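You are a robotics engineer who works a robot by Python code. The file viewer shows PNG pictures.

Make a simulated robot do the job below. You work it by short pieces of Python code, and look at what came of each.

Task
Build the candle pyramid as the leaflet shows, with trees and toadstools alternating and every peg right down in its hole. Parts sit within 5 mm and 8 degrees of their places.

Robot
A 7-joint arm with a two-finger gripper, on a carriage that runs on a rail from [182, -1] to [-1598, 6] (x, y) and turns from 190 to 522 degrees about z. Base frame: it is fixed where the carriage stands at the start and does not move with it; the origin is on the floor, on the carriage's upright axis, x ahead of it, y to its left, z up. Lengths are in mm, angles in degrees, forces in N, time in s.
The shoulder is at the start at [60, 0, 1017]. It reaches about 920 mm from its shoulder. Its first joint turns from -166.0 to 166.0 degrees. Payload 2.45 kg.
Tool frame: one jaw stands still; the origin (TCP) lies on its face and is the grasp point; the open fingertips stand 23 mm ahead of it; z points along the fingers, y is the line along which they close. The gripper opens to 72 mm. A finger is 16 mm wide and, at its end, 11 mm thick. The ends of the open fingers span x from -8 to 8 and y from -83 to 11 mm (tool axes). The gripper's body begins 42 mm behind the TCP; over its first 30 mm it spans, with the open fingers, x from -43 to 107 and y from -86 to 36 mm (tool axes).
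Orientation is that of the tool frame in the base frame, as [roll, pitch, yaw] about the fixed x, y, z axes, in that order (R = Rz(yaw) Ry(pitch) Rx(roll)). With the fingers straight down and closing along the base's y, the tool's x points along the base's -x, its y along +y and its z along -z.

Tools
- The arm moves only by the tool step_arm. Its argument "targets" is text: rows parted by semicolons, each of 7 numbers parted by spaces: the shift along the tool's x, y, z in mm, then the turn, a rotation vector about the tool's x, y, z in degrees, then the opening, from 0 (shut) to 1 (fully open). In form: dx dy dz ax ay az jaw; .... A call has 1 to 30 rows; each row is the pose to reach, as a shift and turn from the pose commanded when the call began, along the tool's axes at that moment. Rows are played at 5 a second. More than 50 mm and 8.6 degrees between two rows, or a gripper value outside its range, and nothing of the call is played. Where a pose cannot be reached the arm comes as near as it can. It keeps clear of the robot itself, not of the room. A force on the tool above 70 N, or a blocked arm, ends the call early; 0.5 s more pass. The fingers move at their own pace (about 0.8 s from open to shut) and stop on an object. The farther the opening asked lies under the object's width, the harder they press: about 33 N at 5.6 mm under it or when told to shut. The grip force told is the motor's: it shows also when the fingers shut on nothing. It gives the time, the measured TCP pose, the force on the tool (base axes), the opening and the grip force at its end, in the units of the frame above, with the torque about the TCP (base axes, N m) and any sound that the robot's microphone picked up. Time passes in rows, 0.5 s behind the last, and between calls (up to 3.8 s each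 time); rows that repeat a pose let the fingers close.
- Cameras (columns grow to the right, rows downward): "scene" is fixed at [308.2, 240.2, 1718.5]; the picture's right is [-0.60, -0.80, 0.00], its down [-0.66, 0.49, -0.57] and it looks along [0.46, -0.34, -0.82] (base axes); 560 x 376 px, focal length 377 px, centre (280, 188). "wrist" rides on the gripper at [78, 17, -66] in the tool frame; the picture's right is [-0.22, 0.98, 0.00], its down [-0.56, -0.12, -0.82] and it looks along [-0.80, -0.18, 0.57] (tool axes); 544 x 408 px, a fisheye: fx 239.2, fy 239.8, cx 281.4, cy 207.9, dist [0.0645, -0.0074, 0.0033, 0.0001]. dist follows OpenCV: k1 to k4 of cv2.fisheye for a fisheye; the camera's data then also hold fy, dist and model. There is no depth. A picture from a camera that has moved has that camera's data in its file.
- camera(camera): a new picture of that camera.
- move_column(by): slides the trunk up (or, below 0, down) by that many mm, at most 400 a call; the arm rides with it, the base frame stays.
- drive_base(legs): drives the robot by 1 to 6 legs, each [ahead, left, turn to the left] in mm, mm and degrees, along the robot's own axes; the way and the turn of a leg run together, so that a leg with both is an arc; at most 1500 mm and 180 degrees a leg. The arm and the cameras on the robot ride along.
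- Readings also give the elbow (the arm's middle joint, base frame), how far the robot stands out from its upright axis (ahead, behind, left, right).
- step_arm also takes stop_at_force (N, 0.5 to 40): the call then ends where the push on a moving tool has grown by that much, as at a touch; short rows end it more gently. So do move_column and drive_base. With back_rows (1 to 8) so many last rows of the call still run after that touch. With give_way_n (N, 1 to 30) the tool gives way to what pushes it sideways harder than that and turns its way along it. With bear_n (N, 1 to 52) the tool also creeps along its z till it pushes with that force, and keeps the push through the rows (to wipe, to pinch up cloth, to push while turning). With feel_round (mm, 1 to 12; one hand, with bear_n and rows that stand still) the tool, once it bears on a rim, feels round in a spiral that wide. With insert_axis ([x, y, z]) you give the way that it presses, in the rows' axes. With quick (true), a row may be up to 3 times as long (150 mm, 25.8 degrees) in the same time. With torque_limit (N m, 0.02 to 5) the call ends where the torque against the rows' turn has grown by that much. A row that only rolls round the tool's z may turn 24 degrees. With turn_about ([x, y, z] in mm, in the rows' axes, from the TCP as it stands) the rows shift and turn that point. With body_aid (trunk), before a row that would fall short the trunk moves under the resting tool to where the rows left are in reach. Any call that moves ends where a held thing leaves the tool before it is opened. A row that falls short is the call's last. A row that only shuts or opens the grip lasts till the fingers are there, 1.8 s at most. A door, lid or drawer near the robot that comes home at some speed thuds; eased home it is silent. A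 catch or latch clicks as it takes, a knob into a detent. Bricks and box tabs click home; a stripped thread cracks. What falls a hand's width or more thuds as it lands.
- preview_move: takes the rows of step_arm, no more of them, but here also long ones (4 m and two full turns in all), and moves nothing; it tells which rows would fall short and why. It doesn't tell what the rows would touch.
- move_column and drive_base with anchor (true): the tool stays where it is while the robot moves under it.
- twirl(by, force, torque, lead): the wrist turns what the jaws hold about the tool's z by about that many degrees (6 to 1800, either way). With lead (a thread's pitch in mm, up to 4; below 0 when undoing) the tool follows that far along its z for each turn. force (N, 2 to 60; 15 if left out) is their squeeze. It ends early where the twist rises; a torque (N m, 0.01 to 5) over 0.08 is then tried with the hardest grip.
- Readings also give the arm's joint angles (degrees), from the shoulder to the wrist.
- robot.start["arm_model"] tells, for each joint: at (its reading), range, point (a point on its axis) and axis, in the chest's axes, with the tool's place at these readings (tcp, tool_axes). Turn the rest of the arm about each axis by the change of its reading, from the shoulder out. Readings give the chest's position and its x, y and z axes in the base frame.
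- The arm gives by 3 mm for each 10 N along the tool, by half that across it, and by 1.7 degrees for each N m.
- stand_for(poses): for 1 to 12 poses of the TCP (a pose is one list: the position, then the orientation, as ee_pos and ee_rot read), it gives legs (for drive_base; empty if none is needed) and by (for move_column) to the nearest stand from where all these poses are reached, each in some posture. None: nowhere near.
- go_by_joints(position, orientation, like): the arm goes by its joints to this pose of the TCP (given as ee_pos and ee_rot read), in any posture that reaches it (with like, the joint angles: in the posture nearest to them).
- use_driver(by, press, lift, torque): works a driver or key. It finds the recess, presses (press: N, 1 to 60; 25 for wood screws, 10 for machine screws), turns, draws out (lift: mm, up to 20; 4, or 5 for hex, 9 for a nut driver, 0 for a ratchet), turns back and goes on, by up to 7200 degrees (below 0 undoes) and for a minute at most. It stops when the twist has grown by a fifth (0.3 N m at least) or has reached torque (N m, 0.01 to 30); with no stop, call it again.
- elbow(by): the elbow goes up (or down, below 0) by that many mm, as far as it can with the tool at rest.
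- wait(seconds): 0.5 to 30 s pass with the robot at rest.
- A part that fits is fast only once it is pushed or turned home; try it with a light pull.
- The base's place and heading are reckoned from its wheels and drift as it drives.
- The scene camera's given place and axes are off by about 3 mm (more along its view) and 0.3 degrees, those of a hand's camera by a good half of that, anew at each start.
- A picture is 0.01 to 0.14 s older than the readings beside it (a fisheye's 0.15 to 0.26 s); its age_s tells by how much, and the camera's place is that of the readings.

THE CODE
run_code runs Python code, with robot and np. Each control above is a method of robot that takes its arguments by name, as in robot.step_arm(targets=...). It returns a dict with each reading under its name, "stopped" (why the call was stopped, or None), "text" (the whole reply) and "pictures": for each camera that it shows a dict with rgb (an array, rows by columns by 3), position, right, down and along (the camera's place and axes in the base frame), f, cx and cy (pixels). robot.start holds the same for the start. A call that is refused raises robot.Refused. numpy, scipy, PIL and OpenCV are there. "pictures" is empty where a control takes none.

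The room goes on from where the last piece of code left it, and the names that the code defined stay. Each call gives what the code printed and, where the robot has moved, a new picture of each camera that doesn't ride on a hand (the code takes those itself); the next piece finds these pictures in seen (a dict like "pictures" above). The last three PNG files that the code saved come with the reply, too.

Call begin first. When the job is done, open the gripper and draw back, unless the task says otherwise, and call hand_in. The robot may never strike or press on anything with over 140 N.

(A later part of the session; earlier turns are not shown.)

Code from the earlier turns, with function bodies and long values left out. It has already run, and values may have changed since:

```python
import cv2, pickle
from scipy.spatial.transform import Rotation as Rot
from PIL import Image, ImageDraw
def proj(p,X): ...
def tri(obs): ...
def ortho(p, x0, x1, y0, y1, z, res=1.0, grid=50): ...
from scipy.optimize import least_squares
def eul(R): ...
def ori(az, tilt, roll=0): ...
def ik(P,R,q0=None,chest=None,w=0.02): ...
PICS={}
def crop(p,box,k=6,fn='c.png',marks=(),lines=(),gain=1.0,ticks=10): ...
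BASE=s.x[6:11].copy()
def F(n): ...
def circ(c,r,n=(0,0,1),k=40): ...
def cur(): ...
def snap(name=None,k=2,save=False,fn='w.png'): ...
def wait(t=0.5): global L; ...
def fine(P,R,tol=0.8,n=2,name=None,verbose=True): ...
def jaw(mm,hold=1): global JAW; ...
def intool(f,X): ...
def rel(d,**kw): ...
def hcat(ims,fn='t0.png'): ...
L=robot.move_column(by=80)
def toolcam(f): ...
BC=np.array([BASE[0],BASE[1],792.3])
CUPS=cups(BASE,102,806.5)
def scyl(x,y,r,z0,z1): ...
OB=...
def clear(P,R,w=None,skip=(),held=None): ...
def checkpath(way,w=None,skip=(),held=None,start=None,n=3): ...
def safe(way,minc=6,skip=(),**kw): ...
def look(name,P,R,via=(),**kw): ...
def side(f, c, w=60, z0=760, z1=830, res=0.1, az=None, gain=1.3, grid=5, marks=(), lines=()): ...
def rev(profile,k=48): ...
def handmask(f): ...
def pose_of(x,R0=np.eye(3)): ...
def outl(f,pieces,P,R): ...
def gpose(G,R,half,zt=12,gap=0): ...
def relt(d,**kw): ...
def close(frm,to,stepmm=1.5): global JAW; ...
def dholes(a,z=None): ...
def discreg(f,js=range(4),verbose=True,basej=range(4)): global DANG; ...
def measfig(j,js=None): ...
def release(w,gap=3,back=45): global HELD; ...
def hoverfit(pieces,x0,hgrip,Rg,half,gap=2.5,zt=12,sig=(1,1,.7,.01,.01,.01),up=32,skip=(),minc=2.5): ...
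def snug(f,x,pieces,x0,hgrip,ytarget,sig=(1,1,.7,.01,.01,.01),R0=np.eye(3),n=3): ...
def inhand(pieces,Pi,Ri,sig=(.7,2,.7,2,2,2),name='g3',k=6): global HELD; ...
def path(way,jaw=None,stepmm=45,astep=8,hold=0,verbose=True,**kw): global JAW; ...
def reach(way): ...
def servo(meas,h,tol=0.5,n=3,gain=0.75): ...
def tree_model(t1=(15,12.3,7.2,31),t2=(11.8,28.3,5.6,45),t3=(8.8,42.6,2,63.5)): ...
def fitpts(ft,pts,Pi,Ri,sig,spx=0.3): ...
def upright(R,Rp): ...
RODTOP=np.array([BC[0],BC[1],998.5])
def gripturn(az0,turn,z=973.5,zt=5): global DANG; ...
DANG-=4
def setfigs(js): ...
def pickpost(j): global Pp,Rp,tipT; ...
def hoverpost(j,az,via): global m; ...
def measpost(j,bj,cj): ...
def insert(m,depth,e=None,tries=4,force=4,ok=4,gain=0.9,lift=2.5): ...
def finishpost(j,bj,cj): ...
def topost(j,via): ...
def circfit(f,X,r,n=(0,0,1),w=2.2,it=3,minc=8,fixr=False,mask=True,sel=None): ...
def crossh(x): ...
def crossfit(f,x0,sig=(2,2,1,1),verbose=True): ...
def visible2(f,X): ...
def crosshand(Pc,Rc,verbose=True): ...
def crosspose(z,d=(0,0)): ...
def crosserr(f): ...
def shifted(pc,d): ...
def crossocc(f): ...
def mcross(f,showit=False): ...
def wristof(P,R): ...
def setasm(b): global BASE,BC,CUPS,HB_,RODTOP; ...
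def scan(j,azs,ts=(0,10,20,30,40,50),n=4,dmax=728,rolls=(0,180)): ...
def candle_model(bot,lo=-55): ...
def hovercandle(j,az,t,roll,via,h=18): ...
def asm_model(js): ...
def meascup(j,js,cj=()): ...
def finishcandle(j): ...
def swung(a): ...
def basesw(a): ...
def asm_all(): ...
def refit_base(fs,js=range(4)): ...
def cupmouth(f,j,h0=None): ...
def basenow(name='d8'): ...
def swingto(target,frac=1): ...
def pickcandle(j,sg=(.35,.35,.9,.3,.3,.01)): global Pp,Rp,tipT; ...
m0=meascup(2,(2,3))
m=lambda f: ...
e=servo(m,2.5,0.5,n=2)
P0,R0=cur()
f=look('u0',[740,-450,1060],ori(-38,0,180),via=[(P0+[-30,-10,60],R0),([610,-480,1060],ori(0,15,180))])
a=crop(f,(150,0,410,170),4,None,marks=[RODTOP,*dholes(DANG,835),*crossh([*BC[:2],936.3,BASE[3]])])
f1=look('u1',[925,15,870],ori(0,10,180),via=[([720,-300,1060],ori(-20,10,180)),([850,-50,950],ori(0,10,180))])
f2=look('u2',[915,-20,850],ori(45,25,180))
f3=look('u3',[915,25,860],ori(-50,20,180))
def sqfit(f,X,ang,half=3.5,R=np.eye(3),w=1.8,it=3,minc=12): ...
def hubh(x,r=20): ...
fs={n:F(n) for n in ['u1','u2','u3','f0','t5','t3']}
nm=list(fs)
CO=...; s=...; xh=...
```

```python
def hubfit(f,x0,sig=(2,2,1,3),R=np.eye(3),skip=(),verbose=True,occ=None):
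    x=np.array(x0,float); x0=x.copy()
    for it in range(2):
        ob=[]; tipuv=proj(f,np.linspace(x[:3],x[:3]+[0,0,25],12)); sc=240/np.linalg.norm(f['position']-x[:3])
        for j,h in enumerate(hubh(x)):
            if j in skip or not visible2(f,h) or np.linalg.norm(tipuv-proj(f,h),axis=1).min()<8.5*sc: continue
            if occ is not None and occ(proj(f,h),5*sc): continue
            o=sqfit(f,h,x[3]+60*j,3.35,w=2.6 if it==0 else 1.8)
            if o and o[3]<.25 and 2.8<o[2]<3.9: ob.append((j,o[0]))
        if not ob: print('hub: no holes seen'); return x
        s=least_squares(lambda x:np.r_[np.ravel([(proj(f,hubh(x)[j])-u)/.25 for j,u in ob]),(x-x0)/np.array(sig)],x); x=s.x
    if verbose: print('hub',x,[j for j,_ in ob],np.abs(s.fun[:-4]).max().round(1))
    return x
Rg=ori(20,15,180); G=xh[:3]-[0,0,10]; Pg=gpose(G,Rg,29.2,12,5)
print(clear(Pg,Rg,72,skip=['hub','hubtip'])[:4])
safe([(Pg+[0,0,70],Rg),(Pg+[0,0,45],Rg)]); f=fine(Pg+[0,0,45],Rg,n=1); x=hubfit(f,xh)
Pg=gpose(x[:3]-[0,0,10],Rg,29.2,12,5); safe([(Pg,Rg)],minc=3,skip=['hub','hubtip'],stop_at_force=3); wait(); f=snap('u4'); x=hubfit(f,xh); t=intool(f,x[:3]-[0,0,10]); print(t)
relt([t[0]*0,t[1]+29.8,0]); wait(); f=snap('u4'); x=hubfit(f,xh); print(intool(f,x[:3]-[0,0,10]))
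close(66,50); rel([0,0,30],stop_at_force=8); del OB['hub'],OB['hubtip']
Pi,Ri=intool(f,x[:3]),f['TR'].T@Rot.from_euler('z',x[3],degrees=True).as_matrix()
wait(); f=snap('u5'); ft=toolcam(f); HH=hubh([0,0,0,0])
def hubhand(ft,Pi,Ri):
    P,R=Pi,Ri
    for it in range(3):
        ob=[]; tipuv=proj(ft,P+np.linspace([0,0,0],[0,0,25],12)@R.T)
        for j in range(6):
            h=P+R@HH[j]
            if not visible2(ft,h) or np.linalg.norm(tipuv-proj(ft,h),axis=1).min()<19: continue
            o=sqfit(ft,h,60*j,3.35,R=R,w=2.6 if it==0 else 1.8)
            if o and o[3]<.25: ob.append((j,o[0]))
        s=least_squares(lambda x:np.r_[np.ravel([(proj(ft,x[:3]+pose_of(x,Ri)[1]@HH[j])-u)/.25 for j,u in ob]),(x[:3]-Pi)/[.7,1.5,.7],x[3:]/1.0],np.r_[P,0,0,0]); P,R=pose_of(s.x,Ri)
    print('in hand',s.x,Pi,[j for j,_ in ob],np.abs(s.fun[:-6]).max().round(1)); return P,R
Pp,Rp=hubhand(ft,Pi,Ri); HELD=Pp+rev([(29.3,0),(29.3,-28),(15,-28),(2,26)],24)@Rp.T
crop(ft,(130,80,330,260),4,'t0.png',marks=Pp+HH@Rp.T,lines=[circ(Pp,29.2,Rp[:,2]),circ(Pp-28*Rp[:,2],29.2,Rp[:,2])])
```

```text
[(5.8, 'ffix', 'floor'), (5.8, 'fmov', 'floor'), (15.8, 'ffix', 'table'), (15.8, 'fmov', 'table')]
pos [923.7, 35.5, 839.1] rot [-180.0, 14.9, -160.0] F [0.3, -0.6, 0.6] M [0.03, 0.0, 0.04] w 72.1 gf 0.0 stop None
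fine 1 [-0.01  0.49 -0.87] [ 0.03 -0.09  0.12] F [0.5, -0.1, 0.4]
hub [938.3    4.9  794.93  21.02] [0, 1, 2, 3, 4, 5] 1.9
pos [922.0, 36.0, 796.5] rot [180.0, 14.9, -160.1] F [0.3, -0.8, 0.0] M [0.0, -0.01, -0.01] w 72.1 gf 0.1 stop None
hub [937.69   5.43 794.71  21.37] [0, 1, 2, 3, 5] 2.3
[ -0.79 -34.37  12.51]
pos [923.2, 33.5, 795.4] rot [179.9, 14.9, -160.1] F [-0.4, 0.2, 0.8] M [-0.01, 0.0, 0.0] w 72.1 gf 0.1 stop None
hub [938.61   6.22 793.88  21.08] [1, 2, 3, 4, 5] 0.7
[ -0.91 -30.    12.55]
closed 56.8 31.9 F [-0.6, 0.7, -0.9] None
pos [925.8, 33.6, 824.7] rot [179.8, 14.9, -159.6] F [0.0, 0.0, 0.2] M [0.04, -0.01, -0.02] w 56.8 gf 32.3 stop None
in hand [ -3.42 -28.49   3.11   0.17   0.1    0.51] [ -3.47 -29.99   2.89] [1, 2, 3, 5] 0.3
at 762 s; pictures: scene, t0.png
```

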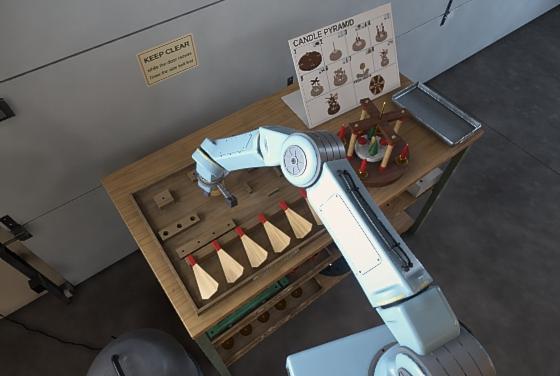

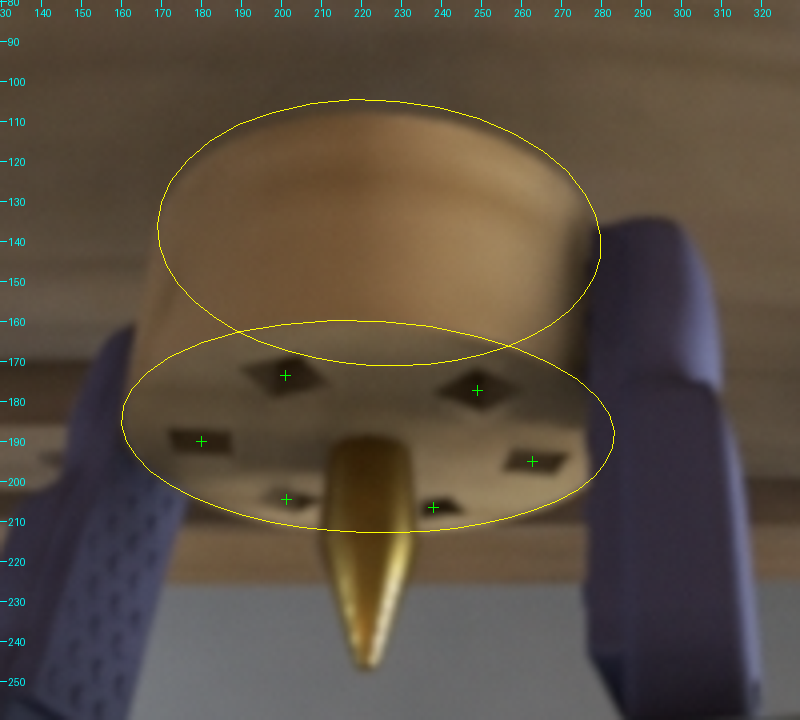

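```python
import inspect
print(cur())
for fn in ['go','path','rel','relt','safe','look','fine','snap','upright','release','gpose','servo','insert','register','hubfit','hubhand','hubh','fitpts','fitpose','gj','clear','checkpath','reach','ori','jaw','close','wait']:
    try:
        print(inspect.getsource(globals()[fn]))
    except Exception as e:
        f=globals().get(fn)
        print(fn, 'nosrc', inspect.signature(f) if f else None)
print(OB.keys() if isinstance(OB,dict) else type(OB))
print(HELD)
print(Pp,Rp)
print(BASE,BC,RODTOP,DANG)
```

```text
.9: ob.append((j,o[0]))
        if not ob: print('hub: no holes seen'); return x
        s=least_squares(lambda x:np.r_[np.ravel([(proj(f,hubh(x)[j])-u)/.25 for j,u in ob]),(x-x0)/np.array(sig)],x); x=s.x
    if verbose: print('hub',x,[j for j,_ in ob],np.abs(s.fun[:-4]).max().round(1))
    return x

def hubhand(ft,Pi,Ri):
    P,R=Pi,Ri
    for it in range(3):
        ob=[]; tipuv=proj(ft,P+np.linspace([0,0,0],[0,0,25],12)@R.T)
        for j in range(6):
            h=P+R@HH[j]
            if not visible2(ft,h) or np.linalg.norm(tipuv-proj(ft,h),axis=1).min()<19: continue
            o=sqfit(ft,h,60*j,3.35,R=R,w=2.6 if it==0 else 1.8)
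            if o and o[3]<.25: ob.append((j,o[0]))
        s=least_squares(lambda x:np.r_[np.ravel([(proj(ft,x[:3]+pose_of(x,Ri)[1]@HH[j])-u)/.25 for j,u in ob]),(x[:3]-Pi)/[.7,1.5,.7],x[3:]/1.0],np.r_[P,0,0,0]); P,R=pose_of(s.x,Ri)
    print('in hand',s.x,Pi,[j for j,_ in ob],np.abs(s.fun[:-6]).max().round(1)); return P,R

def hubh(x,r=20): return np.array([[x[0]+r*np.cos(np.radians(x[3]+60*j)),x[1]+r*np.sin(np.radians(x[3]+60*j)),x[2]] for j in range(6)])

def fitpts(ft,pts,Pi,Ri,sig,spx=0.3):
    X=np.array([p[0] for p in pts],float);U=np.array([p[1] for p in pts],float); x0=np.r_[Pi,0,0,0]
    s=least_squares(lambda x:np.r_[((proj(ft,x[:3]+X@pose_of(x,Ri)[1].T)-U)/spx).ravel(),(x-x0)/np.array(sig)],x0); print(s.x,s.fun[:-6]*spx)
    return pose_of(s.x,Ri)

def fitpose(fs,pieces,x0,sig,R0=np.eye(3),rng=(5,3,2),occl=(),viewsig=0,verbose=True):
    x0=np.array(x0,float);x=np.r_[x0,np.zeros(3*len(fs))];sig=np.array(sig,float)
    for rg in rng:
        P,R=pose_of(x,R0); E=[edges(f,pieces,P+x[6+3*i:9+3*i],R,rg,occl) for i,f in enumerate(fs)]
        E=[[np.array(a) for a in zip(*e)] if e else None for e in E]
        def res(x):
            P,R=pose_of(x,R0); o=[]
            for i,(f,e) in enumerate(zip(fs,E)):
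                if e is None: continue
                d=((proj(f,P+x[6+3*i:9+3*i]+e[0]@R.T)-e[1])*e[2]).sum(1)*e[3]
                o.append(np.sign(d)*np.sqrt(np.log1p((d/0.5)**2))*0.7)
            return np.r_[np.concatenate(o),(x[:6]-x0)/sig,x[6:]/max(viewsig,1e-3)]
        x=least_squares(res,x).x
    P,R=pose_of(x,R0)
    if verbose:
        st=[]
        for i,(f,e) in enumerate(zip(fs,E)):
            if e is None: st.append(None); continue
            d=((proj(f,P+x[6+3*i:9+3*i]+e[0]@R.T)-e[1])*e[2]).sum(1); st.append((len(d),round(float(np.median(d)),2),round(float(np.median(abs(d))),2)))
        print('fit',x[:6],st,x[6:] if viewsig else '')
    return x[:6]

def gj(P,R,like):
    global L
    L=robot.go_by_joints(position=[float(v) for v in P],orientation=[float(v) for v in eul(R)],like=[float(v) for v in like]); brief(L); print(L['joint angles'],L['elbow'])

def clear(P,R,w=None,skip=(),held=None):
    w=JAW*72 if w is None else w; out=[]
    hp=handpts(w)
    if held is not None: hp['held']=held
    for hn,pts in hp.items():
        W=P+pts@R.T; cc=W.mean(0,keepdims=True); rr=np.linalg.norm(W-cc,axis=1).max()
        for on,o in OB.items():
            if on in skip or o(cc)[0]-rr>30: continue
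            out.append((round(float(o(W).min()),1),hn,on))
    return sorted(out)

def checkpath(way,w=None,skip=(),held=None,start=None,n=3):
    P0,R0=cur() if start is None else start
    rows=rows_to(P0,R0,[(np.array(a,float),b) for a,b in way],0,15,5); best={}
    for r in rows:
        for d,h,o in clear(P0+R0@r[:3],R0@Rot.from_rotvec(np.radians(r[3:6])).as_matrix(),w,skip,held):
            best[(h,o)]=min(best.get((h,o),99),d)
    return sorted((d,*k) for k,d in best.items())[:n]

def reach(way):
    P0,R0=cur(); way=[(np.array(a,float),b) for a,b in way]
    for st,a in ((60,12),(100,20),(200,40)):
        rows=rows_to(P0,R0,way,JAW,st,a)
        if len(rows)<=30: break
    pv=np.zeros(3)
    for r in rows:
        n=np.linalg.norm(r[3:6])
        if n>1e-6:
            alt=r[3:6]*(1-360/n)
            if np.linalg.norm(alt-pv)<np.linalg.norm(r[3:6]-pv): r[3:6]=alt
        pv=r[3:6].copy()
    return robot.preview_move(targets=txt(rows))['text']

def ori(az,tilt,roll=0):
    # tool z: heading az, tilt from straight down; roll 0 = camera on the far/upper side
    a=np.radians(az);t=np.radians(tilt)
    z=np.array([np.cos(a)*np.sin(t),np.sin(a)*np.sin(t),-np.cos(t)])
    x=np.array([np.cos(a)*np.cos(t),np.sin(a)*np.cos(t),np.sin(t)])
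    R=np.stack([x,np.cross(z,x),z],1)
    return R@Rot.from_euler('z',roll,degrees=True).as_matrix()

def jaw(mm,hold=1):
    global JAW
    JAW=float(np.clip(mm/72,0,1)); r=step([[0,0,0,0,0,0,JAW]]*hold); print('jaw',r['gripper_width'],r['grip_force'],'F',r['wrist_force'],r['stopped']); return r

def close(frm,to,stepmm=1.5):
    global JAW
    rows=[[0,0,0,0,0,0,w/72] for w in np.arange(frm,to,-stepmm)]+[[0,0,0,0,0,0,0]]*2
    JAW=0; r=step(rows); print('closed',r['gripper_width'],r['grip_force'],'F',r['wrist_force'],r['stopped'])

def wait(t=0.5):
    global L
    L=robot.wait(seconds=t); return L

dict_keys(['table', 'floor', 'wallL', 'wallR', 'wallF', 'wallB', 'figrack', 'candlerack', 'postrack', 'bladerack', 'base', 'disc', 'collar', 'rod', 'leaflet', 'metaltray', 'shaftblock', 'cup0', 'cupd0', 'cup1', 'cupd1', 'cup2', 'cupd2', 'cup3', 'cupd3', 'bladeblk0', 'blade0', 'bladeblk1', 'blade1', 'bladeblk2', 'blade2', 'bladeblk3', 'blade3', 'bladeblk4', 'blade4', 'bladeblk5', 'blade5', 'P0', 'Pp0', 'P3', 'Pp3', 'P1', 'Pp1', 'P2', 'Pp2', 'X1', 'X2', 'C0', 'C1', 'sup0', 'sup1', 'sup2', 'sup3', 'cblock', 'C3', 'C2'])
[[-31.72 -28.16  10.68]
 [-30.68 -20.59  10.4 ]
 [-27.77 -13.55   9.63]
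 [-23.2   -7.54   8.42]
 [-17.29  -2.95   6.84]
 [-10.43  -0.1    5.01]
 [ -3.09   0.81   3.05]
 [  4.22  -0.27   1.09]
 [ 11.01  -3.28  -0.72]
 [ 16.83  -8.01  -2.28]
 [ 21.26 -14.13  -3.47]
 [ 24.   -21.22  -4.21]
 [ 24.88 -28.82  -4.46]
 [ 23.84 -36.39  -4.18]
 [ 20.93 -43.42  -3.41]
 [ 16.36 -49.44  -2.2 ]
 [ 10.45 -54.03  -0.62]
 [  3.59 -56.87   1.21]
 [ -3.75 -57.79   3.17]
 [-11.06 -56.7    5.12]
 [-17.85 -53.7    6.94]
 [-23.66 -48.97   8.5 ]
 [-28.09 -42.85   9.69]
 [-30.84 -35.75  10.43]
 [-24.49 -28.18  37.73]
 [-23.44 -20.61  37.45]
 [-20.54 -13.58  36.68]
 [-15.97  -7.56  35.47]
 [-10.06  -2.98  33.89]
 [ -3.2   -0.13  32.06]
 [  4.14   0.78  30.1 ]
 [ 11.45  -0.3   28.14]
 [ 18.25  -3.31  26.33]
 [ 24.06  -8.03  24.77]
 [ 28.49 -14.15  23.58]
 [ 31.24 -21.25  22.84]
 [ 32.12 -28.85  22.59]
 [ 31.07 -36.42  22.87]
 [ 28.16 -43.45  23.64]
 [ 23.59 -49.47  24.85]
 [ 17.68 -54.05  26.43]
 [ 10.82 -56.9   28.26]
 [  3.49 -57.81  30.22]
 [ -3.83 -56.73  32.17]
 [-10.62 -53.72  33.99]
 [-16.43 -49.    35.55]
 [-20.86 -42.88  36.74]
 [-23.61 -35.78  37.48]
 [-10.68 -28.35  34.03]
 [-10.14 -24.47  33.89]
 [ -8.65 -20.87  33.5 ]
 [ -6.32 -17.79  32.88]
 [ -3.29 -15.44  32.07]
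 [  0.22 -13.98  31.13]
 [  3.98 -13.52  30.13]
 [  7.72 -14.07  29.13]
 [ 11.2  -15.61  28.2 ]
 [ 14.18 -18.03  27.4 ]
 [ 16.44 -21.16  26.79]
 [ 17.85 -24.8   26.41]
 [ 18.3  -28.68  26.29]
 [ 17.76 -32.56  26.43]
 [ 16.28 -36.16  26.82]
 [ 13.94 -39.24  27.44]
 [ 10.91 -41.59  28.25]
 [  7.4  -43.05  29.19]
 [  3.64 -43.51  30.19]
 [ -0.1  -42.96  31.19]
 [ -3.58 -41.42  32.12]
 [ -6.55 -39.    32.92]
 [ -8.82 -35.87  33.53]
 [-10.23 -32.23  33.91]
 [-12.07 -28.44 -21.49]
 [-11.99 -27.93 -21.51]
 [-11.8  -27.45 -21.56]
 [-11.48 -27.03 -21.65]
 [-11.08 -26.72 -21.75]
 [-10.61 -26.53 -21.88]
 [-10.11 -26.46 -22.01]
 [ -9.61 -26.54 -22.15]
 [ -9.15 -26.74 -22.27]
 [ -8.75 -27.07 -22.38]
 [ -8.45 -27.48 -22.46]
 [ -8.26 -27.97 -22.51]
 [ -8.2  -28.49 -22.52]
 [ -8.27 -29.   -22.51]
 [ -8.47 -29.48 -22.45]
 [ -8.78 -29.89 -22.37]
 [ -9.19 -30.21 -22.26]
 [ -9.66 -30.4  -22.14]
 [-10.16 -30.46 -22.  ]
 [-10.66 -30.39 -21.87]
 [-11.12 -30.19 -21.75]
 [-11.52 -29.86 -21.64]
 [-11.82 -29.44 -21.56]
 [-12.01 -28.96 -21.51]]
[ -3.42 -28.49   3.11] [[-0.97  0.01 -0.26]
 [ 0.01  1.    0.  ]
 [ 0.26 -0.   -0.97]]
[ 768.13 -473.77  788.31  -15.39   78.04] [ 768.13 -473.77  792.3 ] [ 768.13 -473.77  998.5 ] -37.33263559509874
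at 762 s; pictures: none, as the robot has not moved
```

```python
print(cur())
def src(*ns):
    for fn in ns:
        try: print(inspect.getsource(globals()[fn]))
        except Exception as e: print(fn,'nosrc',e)
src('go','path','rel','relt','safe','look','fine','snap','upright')
```

```text
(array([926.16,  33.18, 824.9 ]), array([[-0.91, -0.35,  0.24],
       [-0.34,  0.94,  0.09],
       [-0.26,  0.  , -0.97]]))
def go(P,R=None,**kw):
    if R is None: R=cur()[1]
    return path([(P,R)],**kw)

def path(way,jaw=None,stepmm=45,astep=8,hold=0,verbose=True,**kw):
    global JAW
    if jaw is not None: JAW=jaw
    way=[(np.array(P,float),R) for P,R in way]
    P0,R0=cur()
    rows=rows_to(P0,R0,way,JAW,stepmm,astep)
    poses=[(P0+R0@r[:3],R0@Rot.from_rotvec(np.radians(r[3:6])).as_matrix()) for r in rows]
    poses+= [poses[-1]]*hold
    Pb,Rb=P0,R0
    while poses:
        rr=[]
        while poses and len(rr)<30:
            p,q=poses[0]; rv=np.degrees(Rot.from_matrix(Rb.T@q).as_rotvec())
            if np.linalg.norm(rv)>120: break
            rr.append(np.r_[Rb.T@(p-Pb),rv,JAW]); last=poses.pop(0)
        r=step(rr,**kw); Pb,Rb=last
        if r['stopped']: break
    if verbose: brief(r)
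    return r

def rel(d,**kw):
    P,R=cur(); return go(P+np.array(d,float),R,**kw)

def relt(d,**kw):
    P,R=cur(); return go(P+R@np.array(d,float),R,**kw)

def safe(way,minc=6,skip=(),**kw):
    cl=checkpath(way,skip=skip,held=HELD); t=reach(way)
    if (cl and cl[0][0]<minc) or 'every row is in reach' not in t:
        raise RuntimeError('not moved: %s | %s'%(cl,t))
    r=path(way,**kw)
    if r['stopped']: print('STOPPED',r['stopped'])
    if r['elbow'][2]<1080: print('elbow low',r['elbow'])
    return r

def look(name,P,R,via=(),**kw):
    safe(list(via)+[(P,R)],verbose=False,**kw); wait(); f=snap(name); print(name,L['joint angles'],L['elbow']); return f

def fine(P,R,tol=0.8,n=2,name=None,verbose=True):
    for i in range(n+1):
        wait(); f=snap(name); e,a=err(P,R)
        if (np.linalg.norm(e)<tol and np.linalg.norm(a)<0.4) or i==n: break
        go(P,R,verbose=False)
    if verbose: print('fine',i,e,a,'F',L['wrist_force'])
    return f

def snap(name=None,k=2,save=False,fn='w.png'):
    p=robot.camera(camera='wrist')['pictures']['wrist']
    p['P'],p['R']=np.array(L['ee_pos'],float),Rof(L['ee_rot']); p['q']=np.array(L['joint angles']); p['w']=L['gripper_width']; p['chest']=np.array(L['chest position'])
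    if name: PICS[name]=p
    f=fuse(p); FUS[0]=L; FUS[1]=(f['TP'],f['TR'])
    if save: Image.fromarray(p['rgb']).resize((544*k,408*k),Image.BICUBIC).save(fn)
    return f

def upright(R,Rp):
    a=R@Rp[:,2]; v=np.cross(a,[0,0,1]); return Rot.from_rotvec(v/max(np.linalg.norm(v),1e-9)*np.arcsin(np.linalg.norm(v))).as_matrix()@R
at 762 s; pictures: none, as the robot has not moved
```

```python
def hubpose(c,az,tilt=15):
    R=upright(ori(az,tilt,180),Rp); return np.array(c,float)-R@Pp,R
P,R=cur()
Pa,Ra=hubpose([BC[0],BC[1],998.5+28+45],-42.5)
print(Pa,eul(Ra))
way=[(P+[0,0,120],R),(np.array([830,-100,1090]),ori(-5,15,180)),(Pa+[0,0,20],Ra),(Pa,Ra)]
print(checkpath(way,held=HELD)); print(reach(way))
print(ik(Pa,Ra,L['joint angles']))
```

```text
[ 784.34 -449.99 1073.65] [179.94  14.97 137.49]
[(44.7, 'held', 'floor'), (46.0, 'held', 'rod')]
every row is in reach
(array([ 27.12,  50.72,  20.39,  60.17, -39.13,  67.12,  -2.27]), np.float64(0.00473870054869589))
at 762 s; pictures: scene
```

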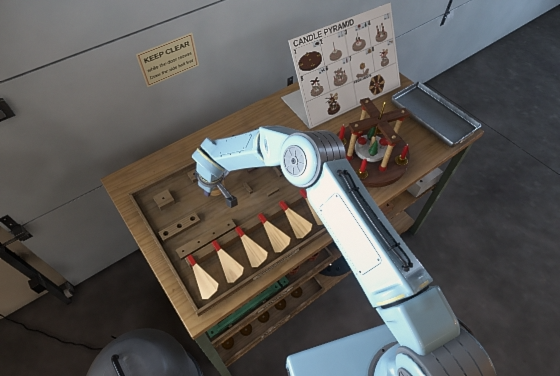

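```python
safe(way); wait(); f=snap('hub_a',save=True,fn='t0.png'); print(L['gripper_width'],L['wrist_force'],L['joint angles'])
print(f['TP'],f['position'],proj(f,RODTOP))
```

```text
pos [781.9, -450.8, 1073.8] rot [179.6, 15.4, 137.3] F [-0.1, 0.1, -0.2] M [0.02, 0.01, -0.04] w 56.8 gf 32.2 stop None
56.8 [-0.8, 0.9, 0.0] [27.3, 50.2, 20.1, 61.3, -38.2, 65.6, -1.9]
[ 782.05 -450.33 1072.92] [ 726.84 -375.66 1117.58] [232.05  88.05]
at 767 s; pictures: scene, t0.png
```

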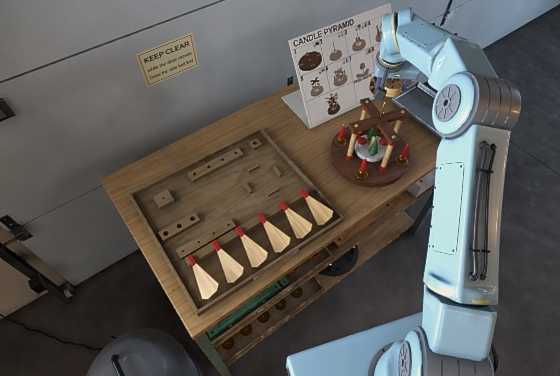

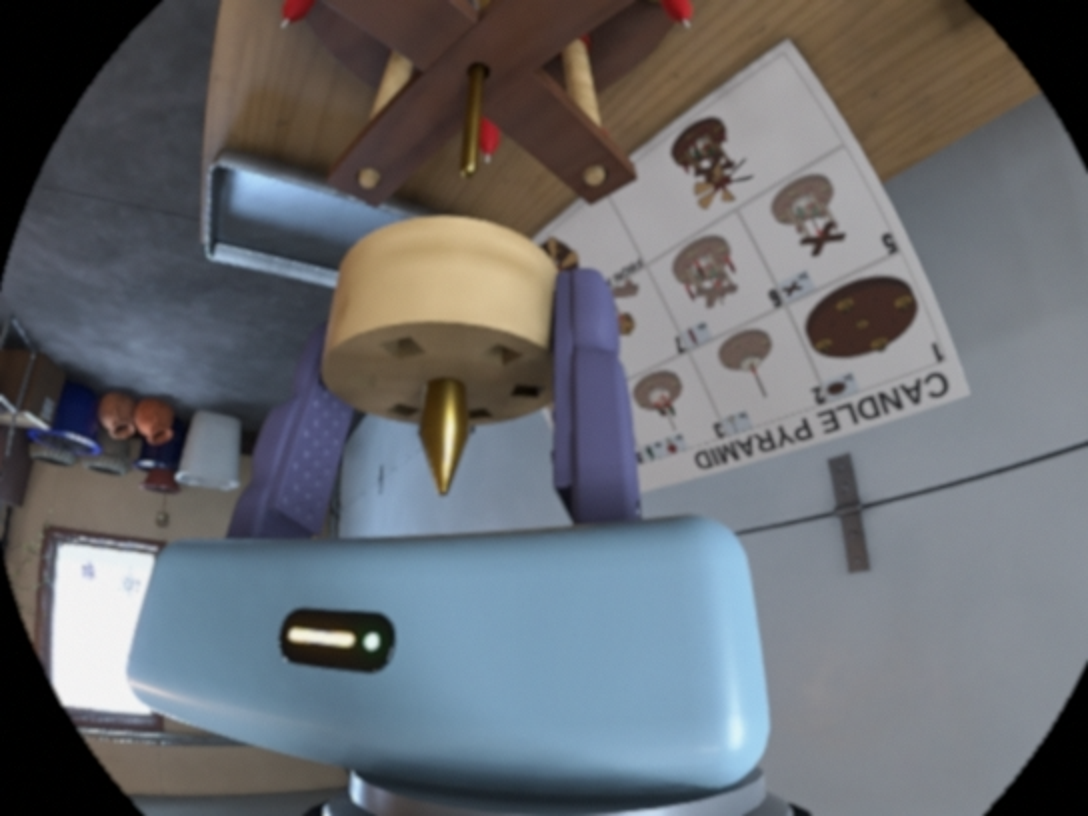

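```python
for nm,az,dz in (('hub_b',-95,0),('hub_c',5,0)):
    Pb,Rb=hubpose([BC[0],BC[1],998.5+28+42],az)
    try: look(nm,Pb,Rb)
    except Exception as e: print(e)
ims=[]
for nm in ('hub_a','hub_b','hub_c'):
    if nm not in PICS: continue
    f=F(nm); u=proj(f,RODTOP)
    rodl=[[ [BC[0],BC[1],z] for z in (936.3,998.5)]]
    ims.append(side(f,BC,w=30,z0=925,z1=1010,res=0.1,marks=[RODTOP,[BC[0],BC[1],936.3]]))
hcat(ims,'t0.png')
```

```text
hub_b [16.0, 59.9, 0.9, 38.8, -40.4, 88.5, 36.7] [534.7, -237.8, 1258.8]
hub_c [37.7, 52.3, 34.7, 62.8, -38.5, 69.9, -53.1] [433.2, -297.3, 1309.8]
at 772 s; pictures: scene, t0.png
```

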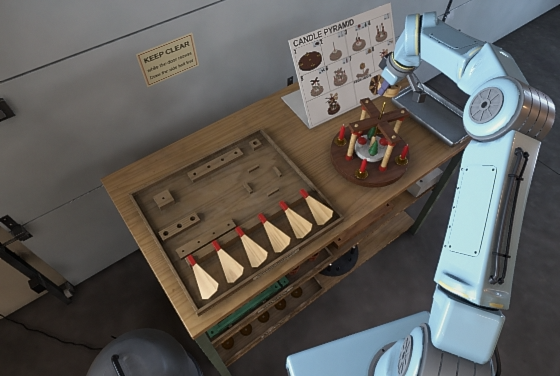

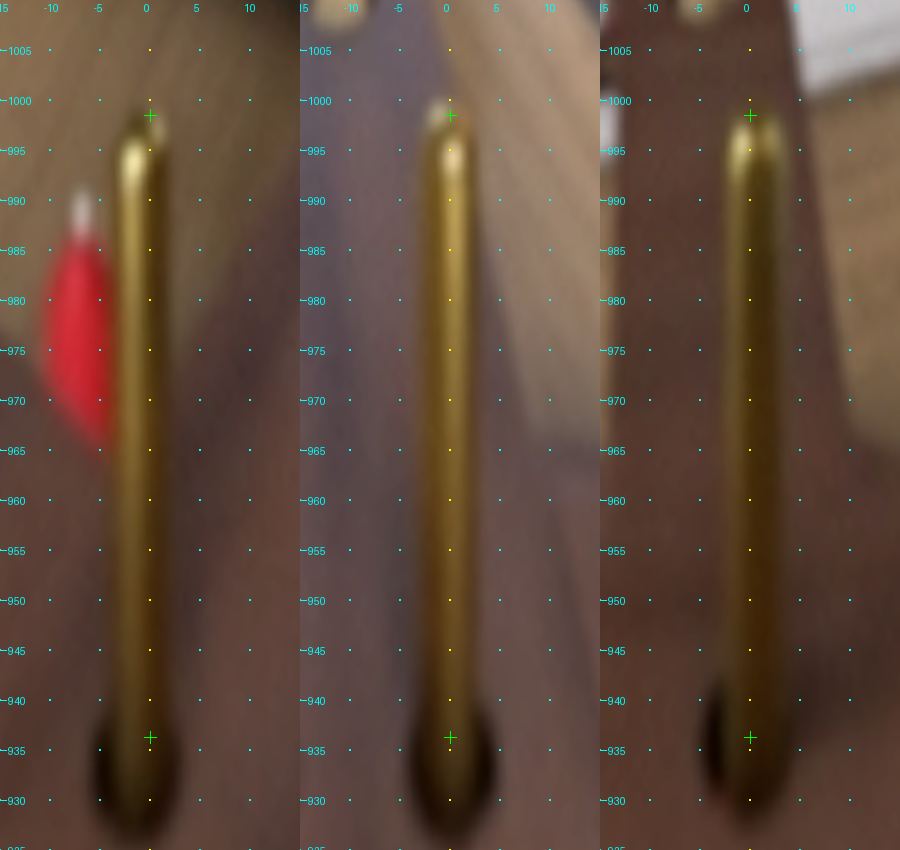

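```python
RT=np.array([BC[0]-0.1,BC[1]-0.9,998.5])
Pa,Ra=hubpose([RT[0],RT[1],998.5+28+36],-42.5)
safe([(Pa,Ra)]); f=fine(Pa,Ra,tol=0.6,n=2,name='hub_d')
ft=toolcam(f); P2,R2=hubhand(ft,Pp,Rp)
c=f['TP']+f['TR']@Pp; Rw=f['TR']@Rp; print(c,Rw[:,2],np.degrees(np.arctan2(Rw[1,0],Rw[0,0])))
lines=[[c+Rw@np.array([29.25*np.cos(t),29.25*np.sin(t),h]) for t in np.linspace(0,2*np.pi,60)] for h in (0,-27.5)]+[[c+Rw@[0,0,26],c+Rw@[0,0,-130]]]
crop(f,(150,10,320,260),k=4,fn='t0.png',lines=lines,marks=[RT,[BC[0],BC[1],936.3]])
side(f,BC,w=30,z0=925,z1=1010,res=0.1,marks=[RT,[BC[0],BC[1],936.3]],lines=lines[2:]).save('t1.png')
```

```text
pos [784.3, -450.3, 1065.5] rot [-179.9, 14.7, 137.7] F [-0.4, 0.0, -0.1] M [0.01, -0.03, 0.02] w 56.8 gf 32.5 stop None
fine 2 [-0.49  1.04 -0.02] [ 0.11 -0.05  0.09] F [1.1, 0.0, -0.3]
in hand [ -3.65 -28.74   3.41   0.41  -0.18   0.24] [ -3.42 -28.49   3.11] [1, 3, 5] 0.4
[ 768.48 -475.68 1062.57] [0. 0. 1.] -41.942647038226525
at 777 s; pictures: scene, t0.png, t1.png
```

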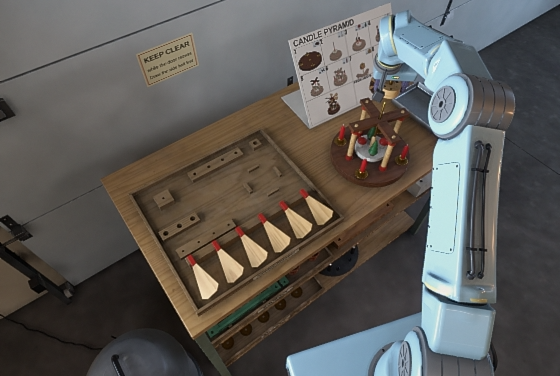

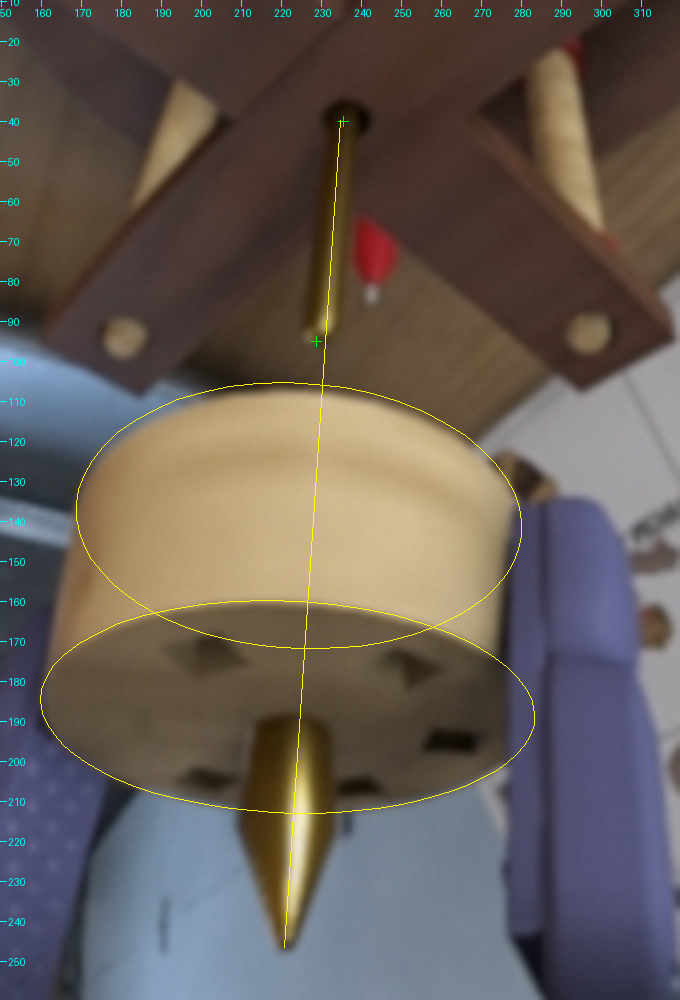

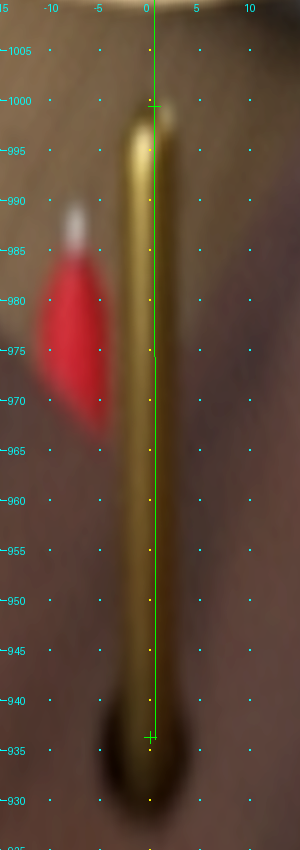

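```python
Pp=(Pp+P2)/2
def mhub(f):
    c=f['TP']+f['TR']@Pp; return np.r_[c[:2]-RT[:2],c[2]-27.5-998.5]
e=mhub(f); rel([-e[0],-e[1],-(e[2]-5)],stop_at_force=3)
e=servo(mhub,4,tol=0.6,n=2)
r=rel([0,0,-(e[2]+12)],stop_at_force=3,stepmm=1.5); wait(); f=snap('hub_e',save=True,fn='t0.png'); print(mhub(f),L['wrist_force'],L['moment'],r['stopped'])
```

```text
pos [785.0, -450.5, 1033.8] rot [180.0, 15.0, 137.4] F [0.0, -0.3, 0.4] M [0.03, 0.01, 0.02] w 56.8 gf 32.5 stop None
  e [0.86 0.07 5.75] F [0.6, 0.2, -0.5]
  e [ 0.42 -0.99  3.72] F [0.3, -0.3, -1.5]
  e [-0.24  0.87  3.06] F [-0.2, 0.4, 0.3]
pos [783.0, -450.4, 1025.5] rot [180.0, 15.0, 137.4] F [1.0, 0.1, 0.4] M [0.0, 0.03, -0.02] w 56.8 gf 32.4 stop stopped in row 6: the force on the tool changed by as much as was asked; the commanded pose now lies on the row's line, as far along as the tool got
[-1.6  -0.45 -2.95] [-0.7, -0.8, 0.5] [0.01, -0.01, -0.05] stopped in row 6: the force on the tool changed by as much as was asked; the commanded pose now lies on the row's line, as far along as the tool got
at 783 s; pictures: scene, t0.png
```

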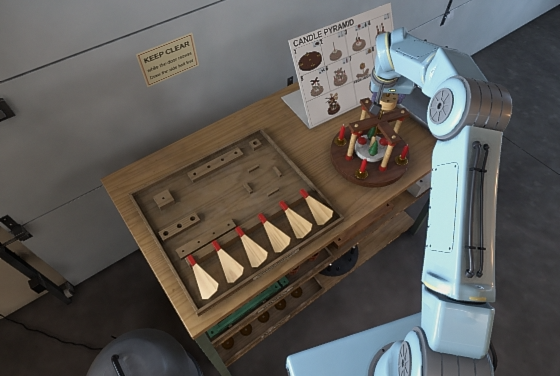

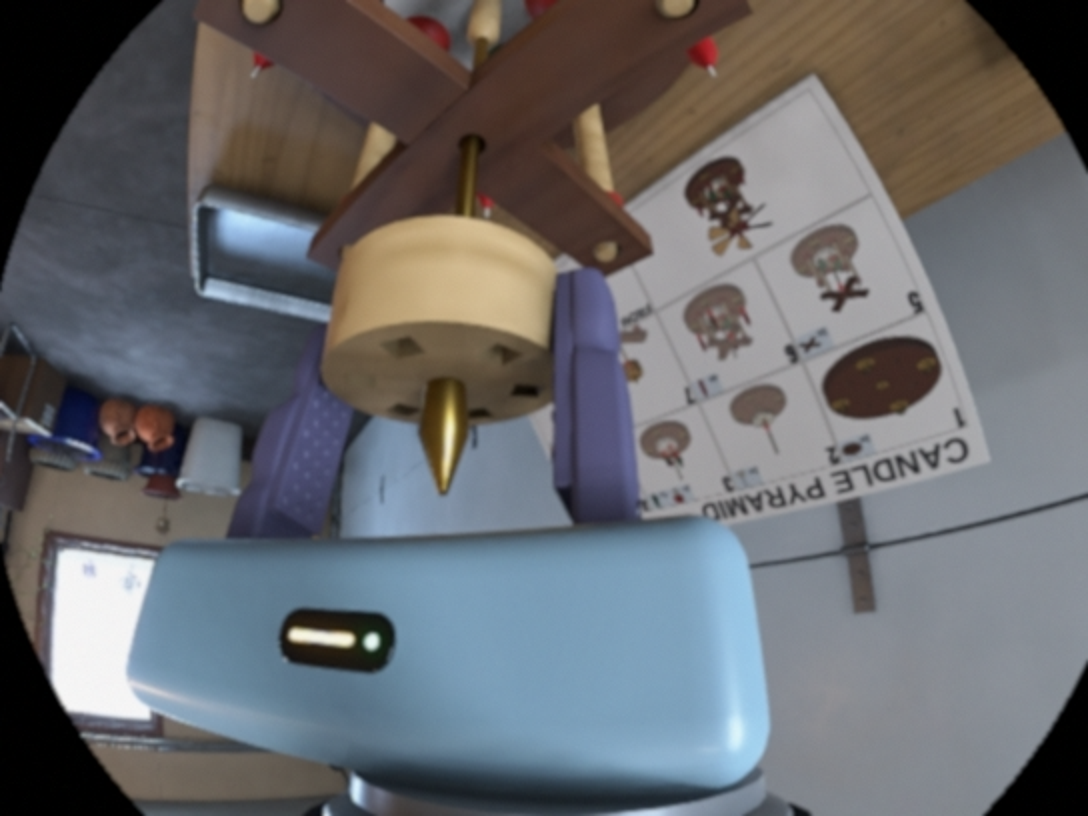

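```python
def hubline(f):
    c=f['TP']+f['TR']@Pp; Rw=f['TR']@Rp
    return [[c+Rw@[0,0,26],c+Rw@[0,0,-110]]],[[c+Rw@np.array([29*np.cos(t),29*np.sin(t),h]) for t in np.linspace(0,2*np.pi,60)] for h in (0,-27.5)]
f=F('hub_e'); l1,l2=hubline(f)
a=side(f,BC,w=30,z0=925,z1=1010,res=0.1,marks=[RT,[BC[0],BC[1],936.3]],lines=l1)
b=crop(f,(160,40,300,220),k=5,fn=None,lines=l1+l2)
hcat([a,b],'t0.png')
```

```text
at 783 s; pictures: t0.png
```

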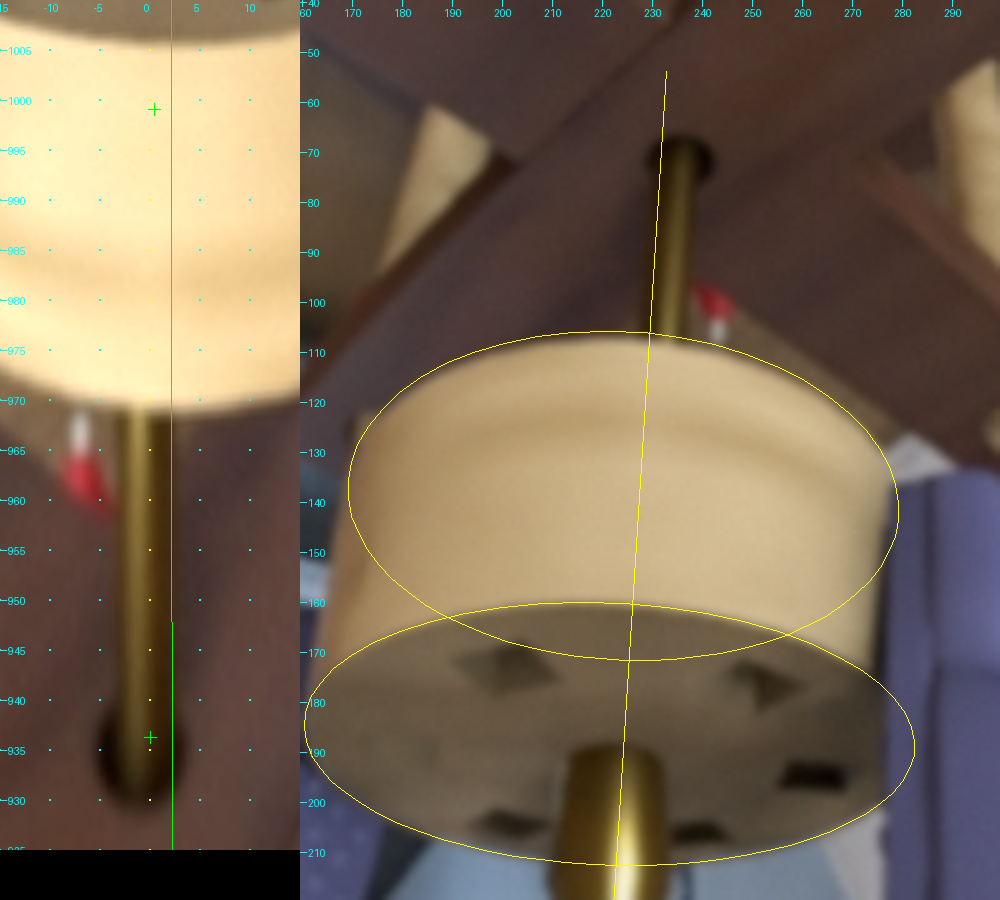

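```python
rel([0.92*2.6,0.39*2.6,4],verbose=False); wait(); f=snap('hub_f'); print(mhub(f),L['wrist_force'])
def showrod(f):
    l1,l2=hubline(f)
    return side(f,BC,w=30,z0=925,z1=985,res=0.1,marks=[RT,[BC[0],BC[1],936.3]],lines=l1)
showrod(f).save('t0.png')
```

```text
[1.4  1.3  0.86] [-0.2, -0.4, 0.3]
at 784 s; pictures: scene, t0.png
```

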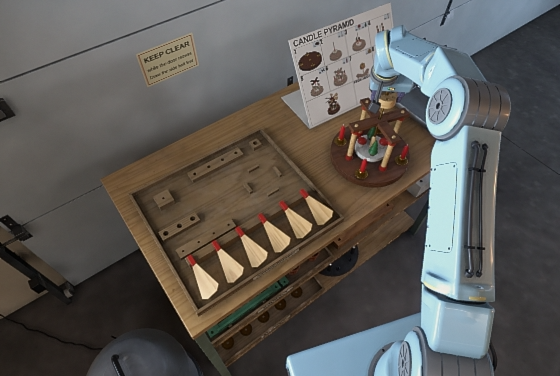

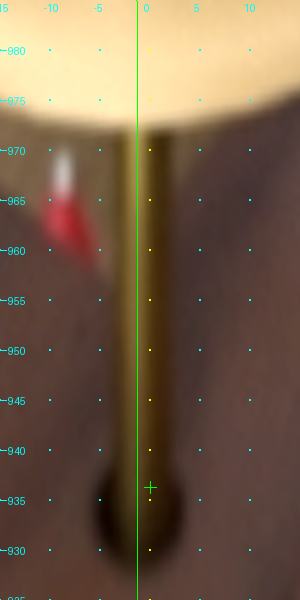

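```python
r=rel([0,0,-14],stop_at_force=3,stepmm=1.5); wait(); f=snap('hub_g'); print(mhub(f),L['wrist_force'],L['moment'],r['stopped'])
showrod(f).save('t0.png')
```

```text
pos [784.9, -449.7, 1024.8] rot [-179.9, 15.0, 137.4] F [0.1, 0.1, 0.6] M [-0.03, 0.01, -0.01] w 56.8 gf 31.6 stop stopped in row 6: the force on the tool changed by as much as was asked; the commanded pose now lies on the row's line, as far along as the tool got
[ 1.88  1.32 -2.75] [-0.6, 0.4, 0.1] [-0.02, 0.03, -0.01] stopped in row 6: the force on the tool changed by as much as was asked; the commanded pose now lies on the row's line, as far along as the tool got
at 786 s; pictures: scene, t0.png
```

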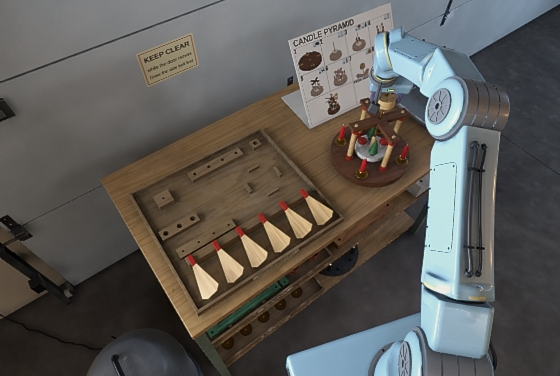

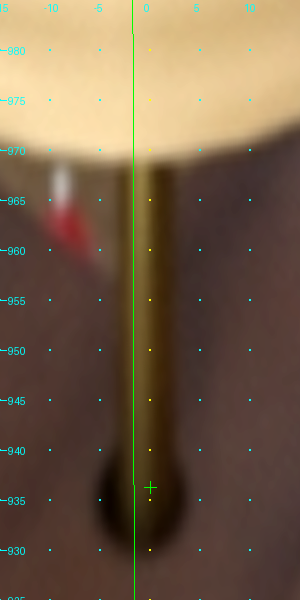

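```python
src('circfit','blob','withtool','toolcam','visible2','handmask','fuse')
ims=[]
for nm in ('hub_a','hub_b','hub_c','hub_d','hub_g'):
    f=F(nm); row=[]
    for X in crossh([BC[0],BC[1],936.3,BASE[3]]):
        row.append(np.array(ortho(f,X[0]-10,X[0]+10,X[1]-10,X[1]+10,936.3,res=0.125,grid=10)))
    ims.append(np.hstack(row))
Image.fromarray(np.vstack(ims)).save('t0.png')
```

```text
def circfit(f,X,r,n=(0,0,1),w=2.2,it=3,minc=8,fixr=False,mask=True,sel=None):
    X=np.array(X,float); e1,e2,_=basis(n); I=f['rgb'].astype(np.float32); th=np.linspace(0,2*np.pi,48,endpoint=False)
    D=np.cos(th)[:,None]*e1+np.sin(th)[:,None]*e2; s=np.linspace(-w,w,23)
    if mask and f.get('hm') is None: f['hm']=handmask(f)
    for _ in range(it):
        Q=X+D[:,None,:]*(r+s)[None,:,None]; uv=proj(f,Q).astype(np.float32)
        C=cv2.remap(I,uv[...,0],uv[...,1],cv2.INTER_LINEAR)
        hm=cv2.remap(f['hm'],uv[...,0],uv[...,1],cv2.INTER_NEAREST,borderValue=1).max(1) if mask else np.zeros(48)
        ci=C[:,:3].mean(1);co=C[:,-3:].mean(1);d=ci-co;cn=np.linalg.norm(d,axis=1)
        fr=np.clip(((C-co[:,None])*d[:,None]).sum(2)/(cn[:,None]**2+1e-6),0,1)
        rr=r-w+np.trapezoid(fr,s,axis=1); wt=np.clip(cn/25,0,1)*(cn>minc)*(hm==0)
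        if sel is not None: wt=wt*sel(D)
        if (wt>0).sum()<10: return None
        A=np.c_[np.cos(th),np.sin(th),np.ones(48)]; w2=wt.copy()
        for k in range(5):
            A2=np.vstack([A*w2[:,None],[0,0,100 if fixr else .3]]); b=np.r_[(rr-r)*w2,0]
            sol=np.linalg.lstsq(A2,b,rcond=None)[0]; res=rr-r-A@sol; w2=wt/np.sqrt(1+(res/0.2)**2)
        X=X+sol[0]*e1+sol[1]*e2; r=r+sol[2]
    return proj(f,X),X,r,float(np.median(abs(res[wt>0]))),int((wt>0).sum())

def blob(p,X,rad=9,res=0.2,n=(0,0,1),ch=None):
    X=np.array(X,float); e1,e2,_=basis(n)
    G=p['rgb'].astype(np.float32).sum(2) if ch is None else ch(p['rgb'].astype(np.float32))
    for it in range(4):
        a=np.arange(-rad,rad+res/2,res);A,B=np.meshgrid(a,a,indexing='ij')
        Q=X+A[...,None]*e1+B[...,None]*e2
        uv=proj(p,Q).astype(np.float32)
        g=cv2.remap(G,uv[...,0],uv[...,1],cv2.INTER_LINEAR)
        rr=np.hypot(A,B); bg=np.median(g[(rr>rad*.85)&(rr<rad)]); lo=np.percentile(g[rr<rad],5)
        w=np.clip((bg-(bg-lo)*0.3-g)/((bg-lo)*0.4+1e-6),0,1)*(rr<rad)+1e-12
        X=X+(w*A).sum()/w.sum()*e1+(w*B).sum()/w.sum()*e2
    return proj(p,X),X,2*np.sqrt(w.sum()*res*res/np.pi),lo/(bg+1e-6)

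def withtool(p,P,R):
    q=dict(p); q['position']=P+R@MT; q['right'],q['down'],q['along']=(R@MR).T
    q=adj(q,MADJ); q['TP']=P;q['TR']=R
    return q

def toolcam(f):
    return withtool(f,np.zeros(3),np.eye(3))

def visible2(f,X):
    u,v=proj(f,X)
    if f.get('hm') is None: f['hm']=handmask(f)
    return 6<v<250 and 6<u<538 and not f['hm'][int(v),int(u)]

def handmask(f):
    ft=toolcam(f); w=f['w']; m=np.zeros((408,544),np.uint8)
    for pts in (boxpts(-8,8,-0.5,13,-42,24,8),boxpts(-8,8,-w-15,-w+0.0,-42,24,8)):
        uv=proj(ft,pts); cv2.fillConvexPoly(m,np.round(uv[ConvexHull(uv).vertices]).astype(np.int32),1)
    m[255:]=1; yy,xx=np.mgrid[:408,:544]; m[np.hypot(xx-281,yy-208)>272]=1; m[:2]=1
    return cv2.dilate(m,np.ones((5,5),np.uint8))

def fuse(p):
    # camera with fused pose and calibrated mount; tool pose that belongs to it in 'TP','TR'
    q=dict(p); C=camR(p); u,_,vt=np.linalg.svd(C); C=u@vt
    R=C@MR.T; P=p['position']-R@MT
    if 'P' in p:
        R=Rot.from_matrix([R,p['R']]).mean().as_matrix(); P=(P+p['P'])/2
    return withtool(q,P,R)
at 786 s; pictures: t0.png
```

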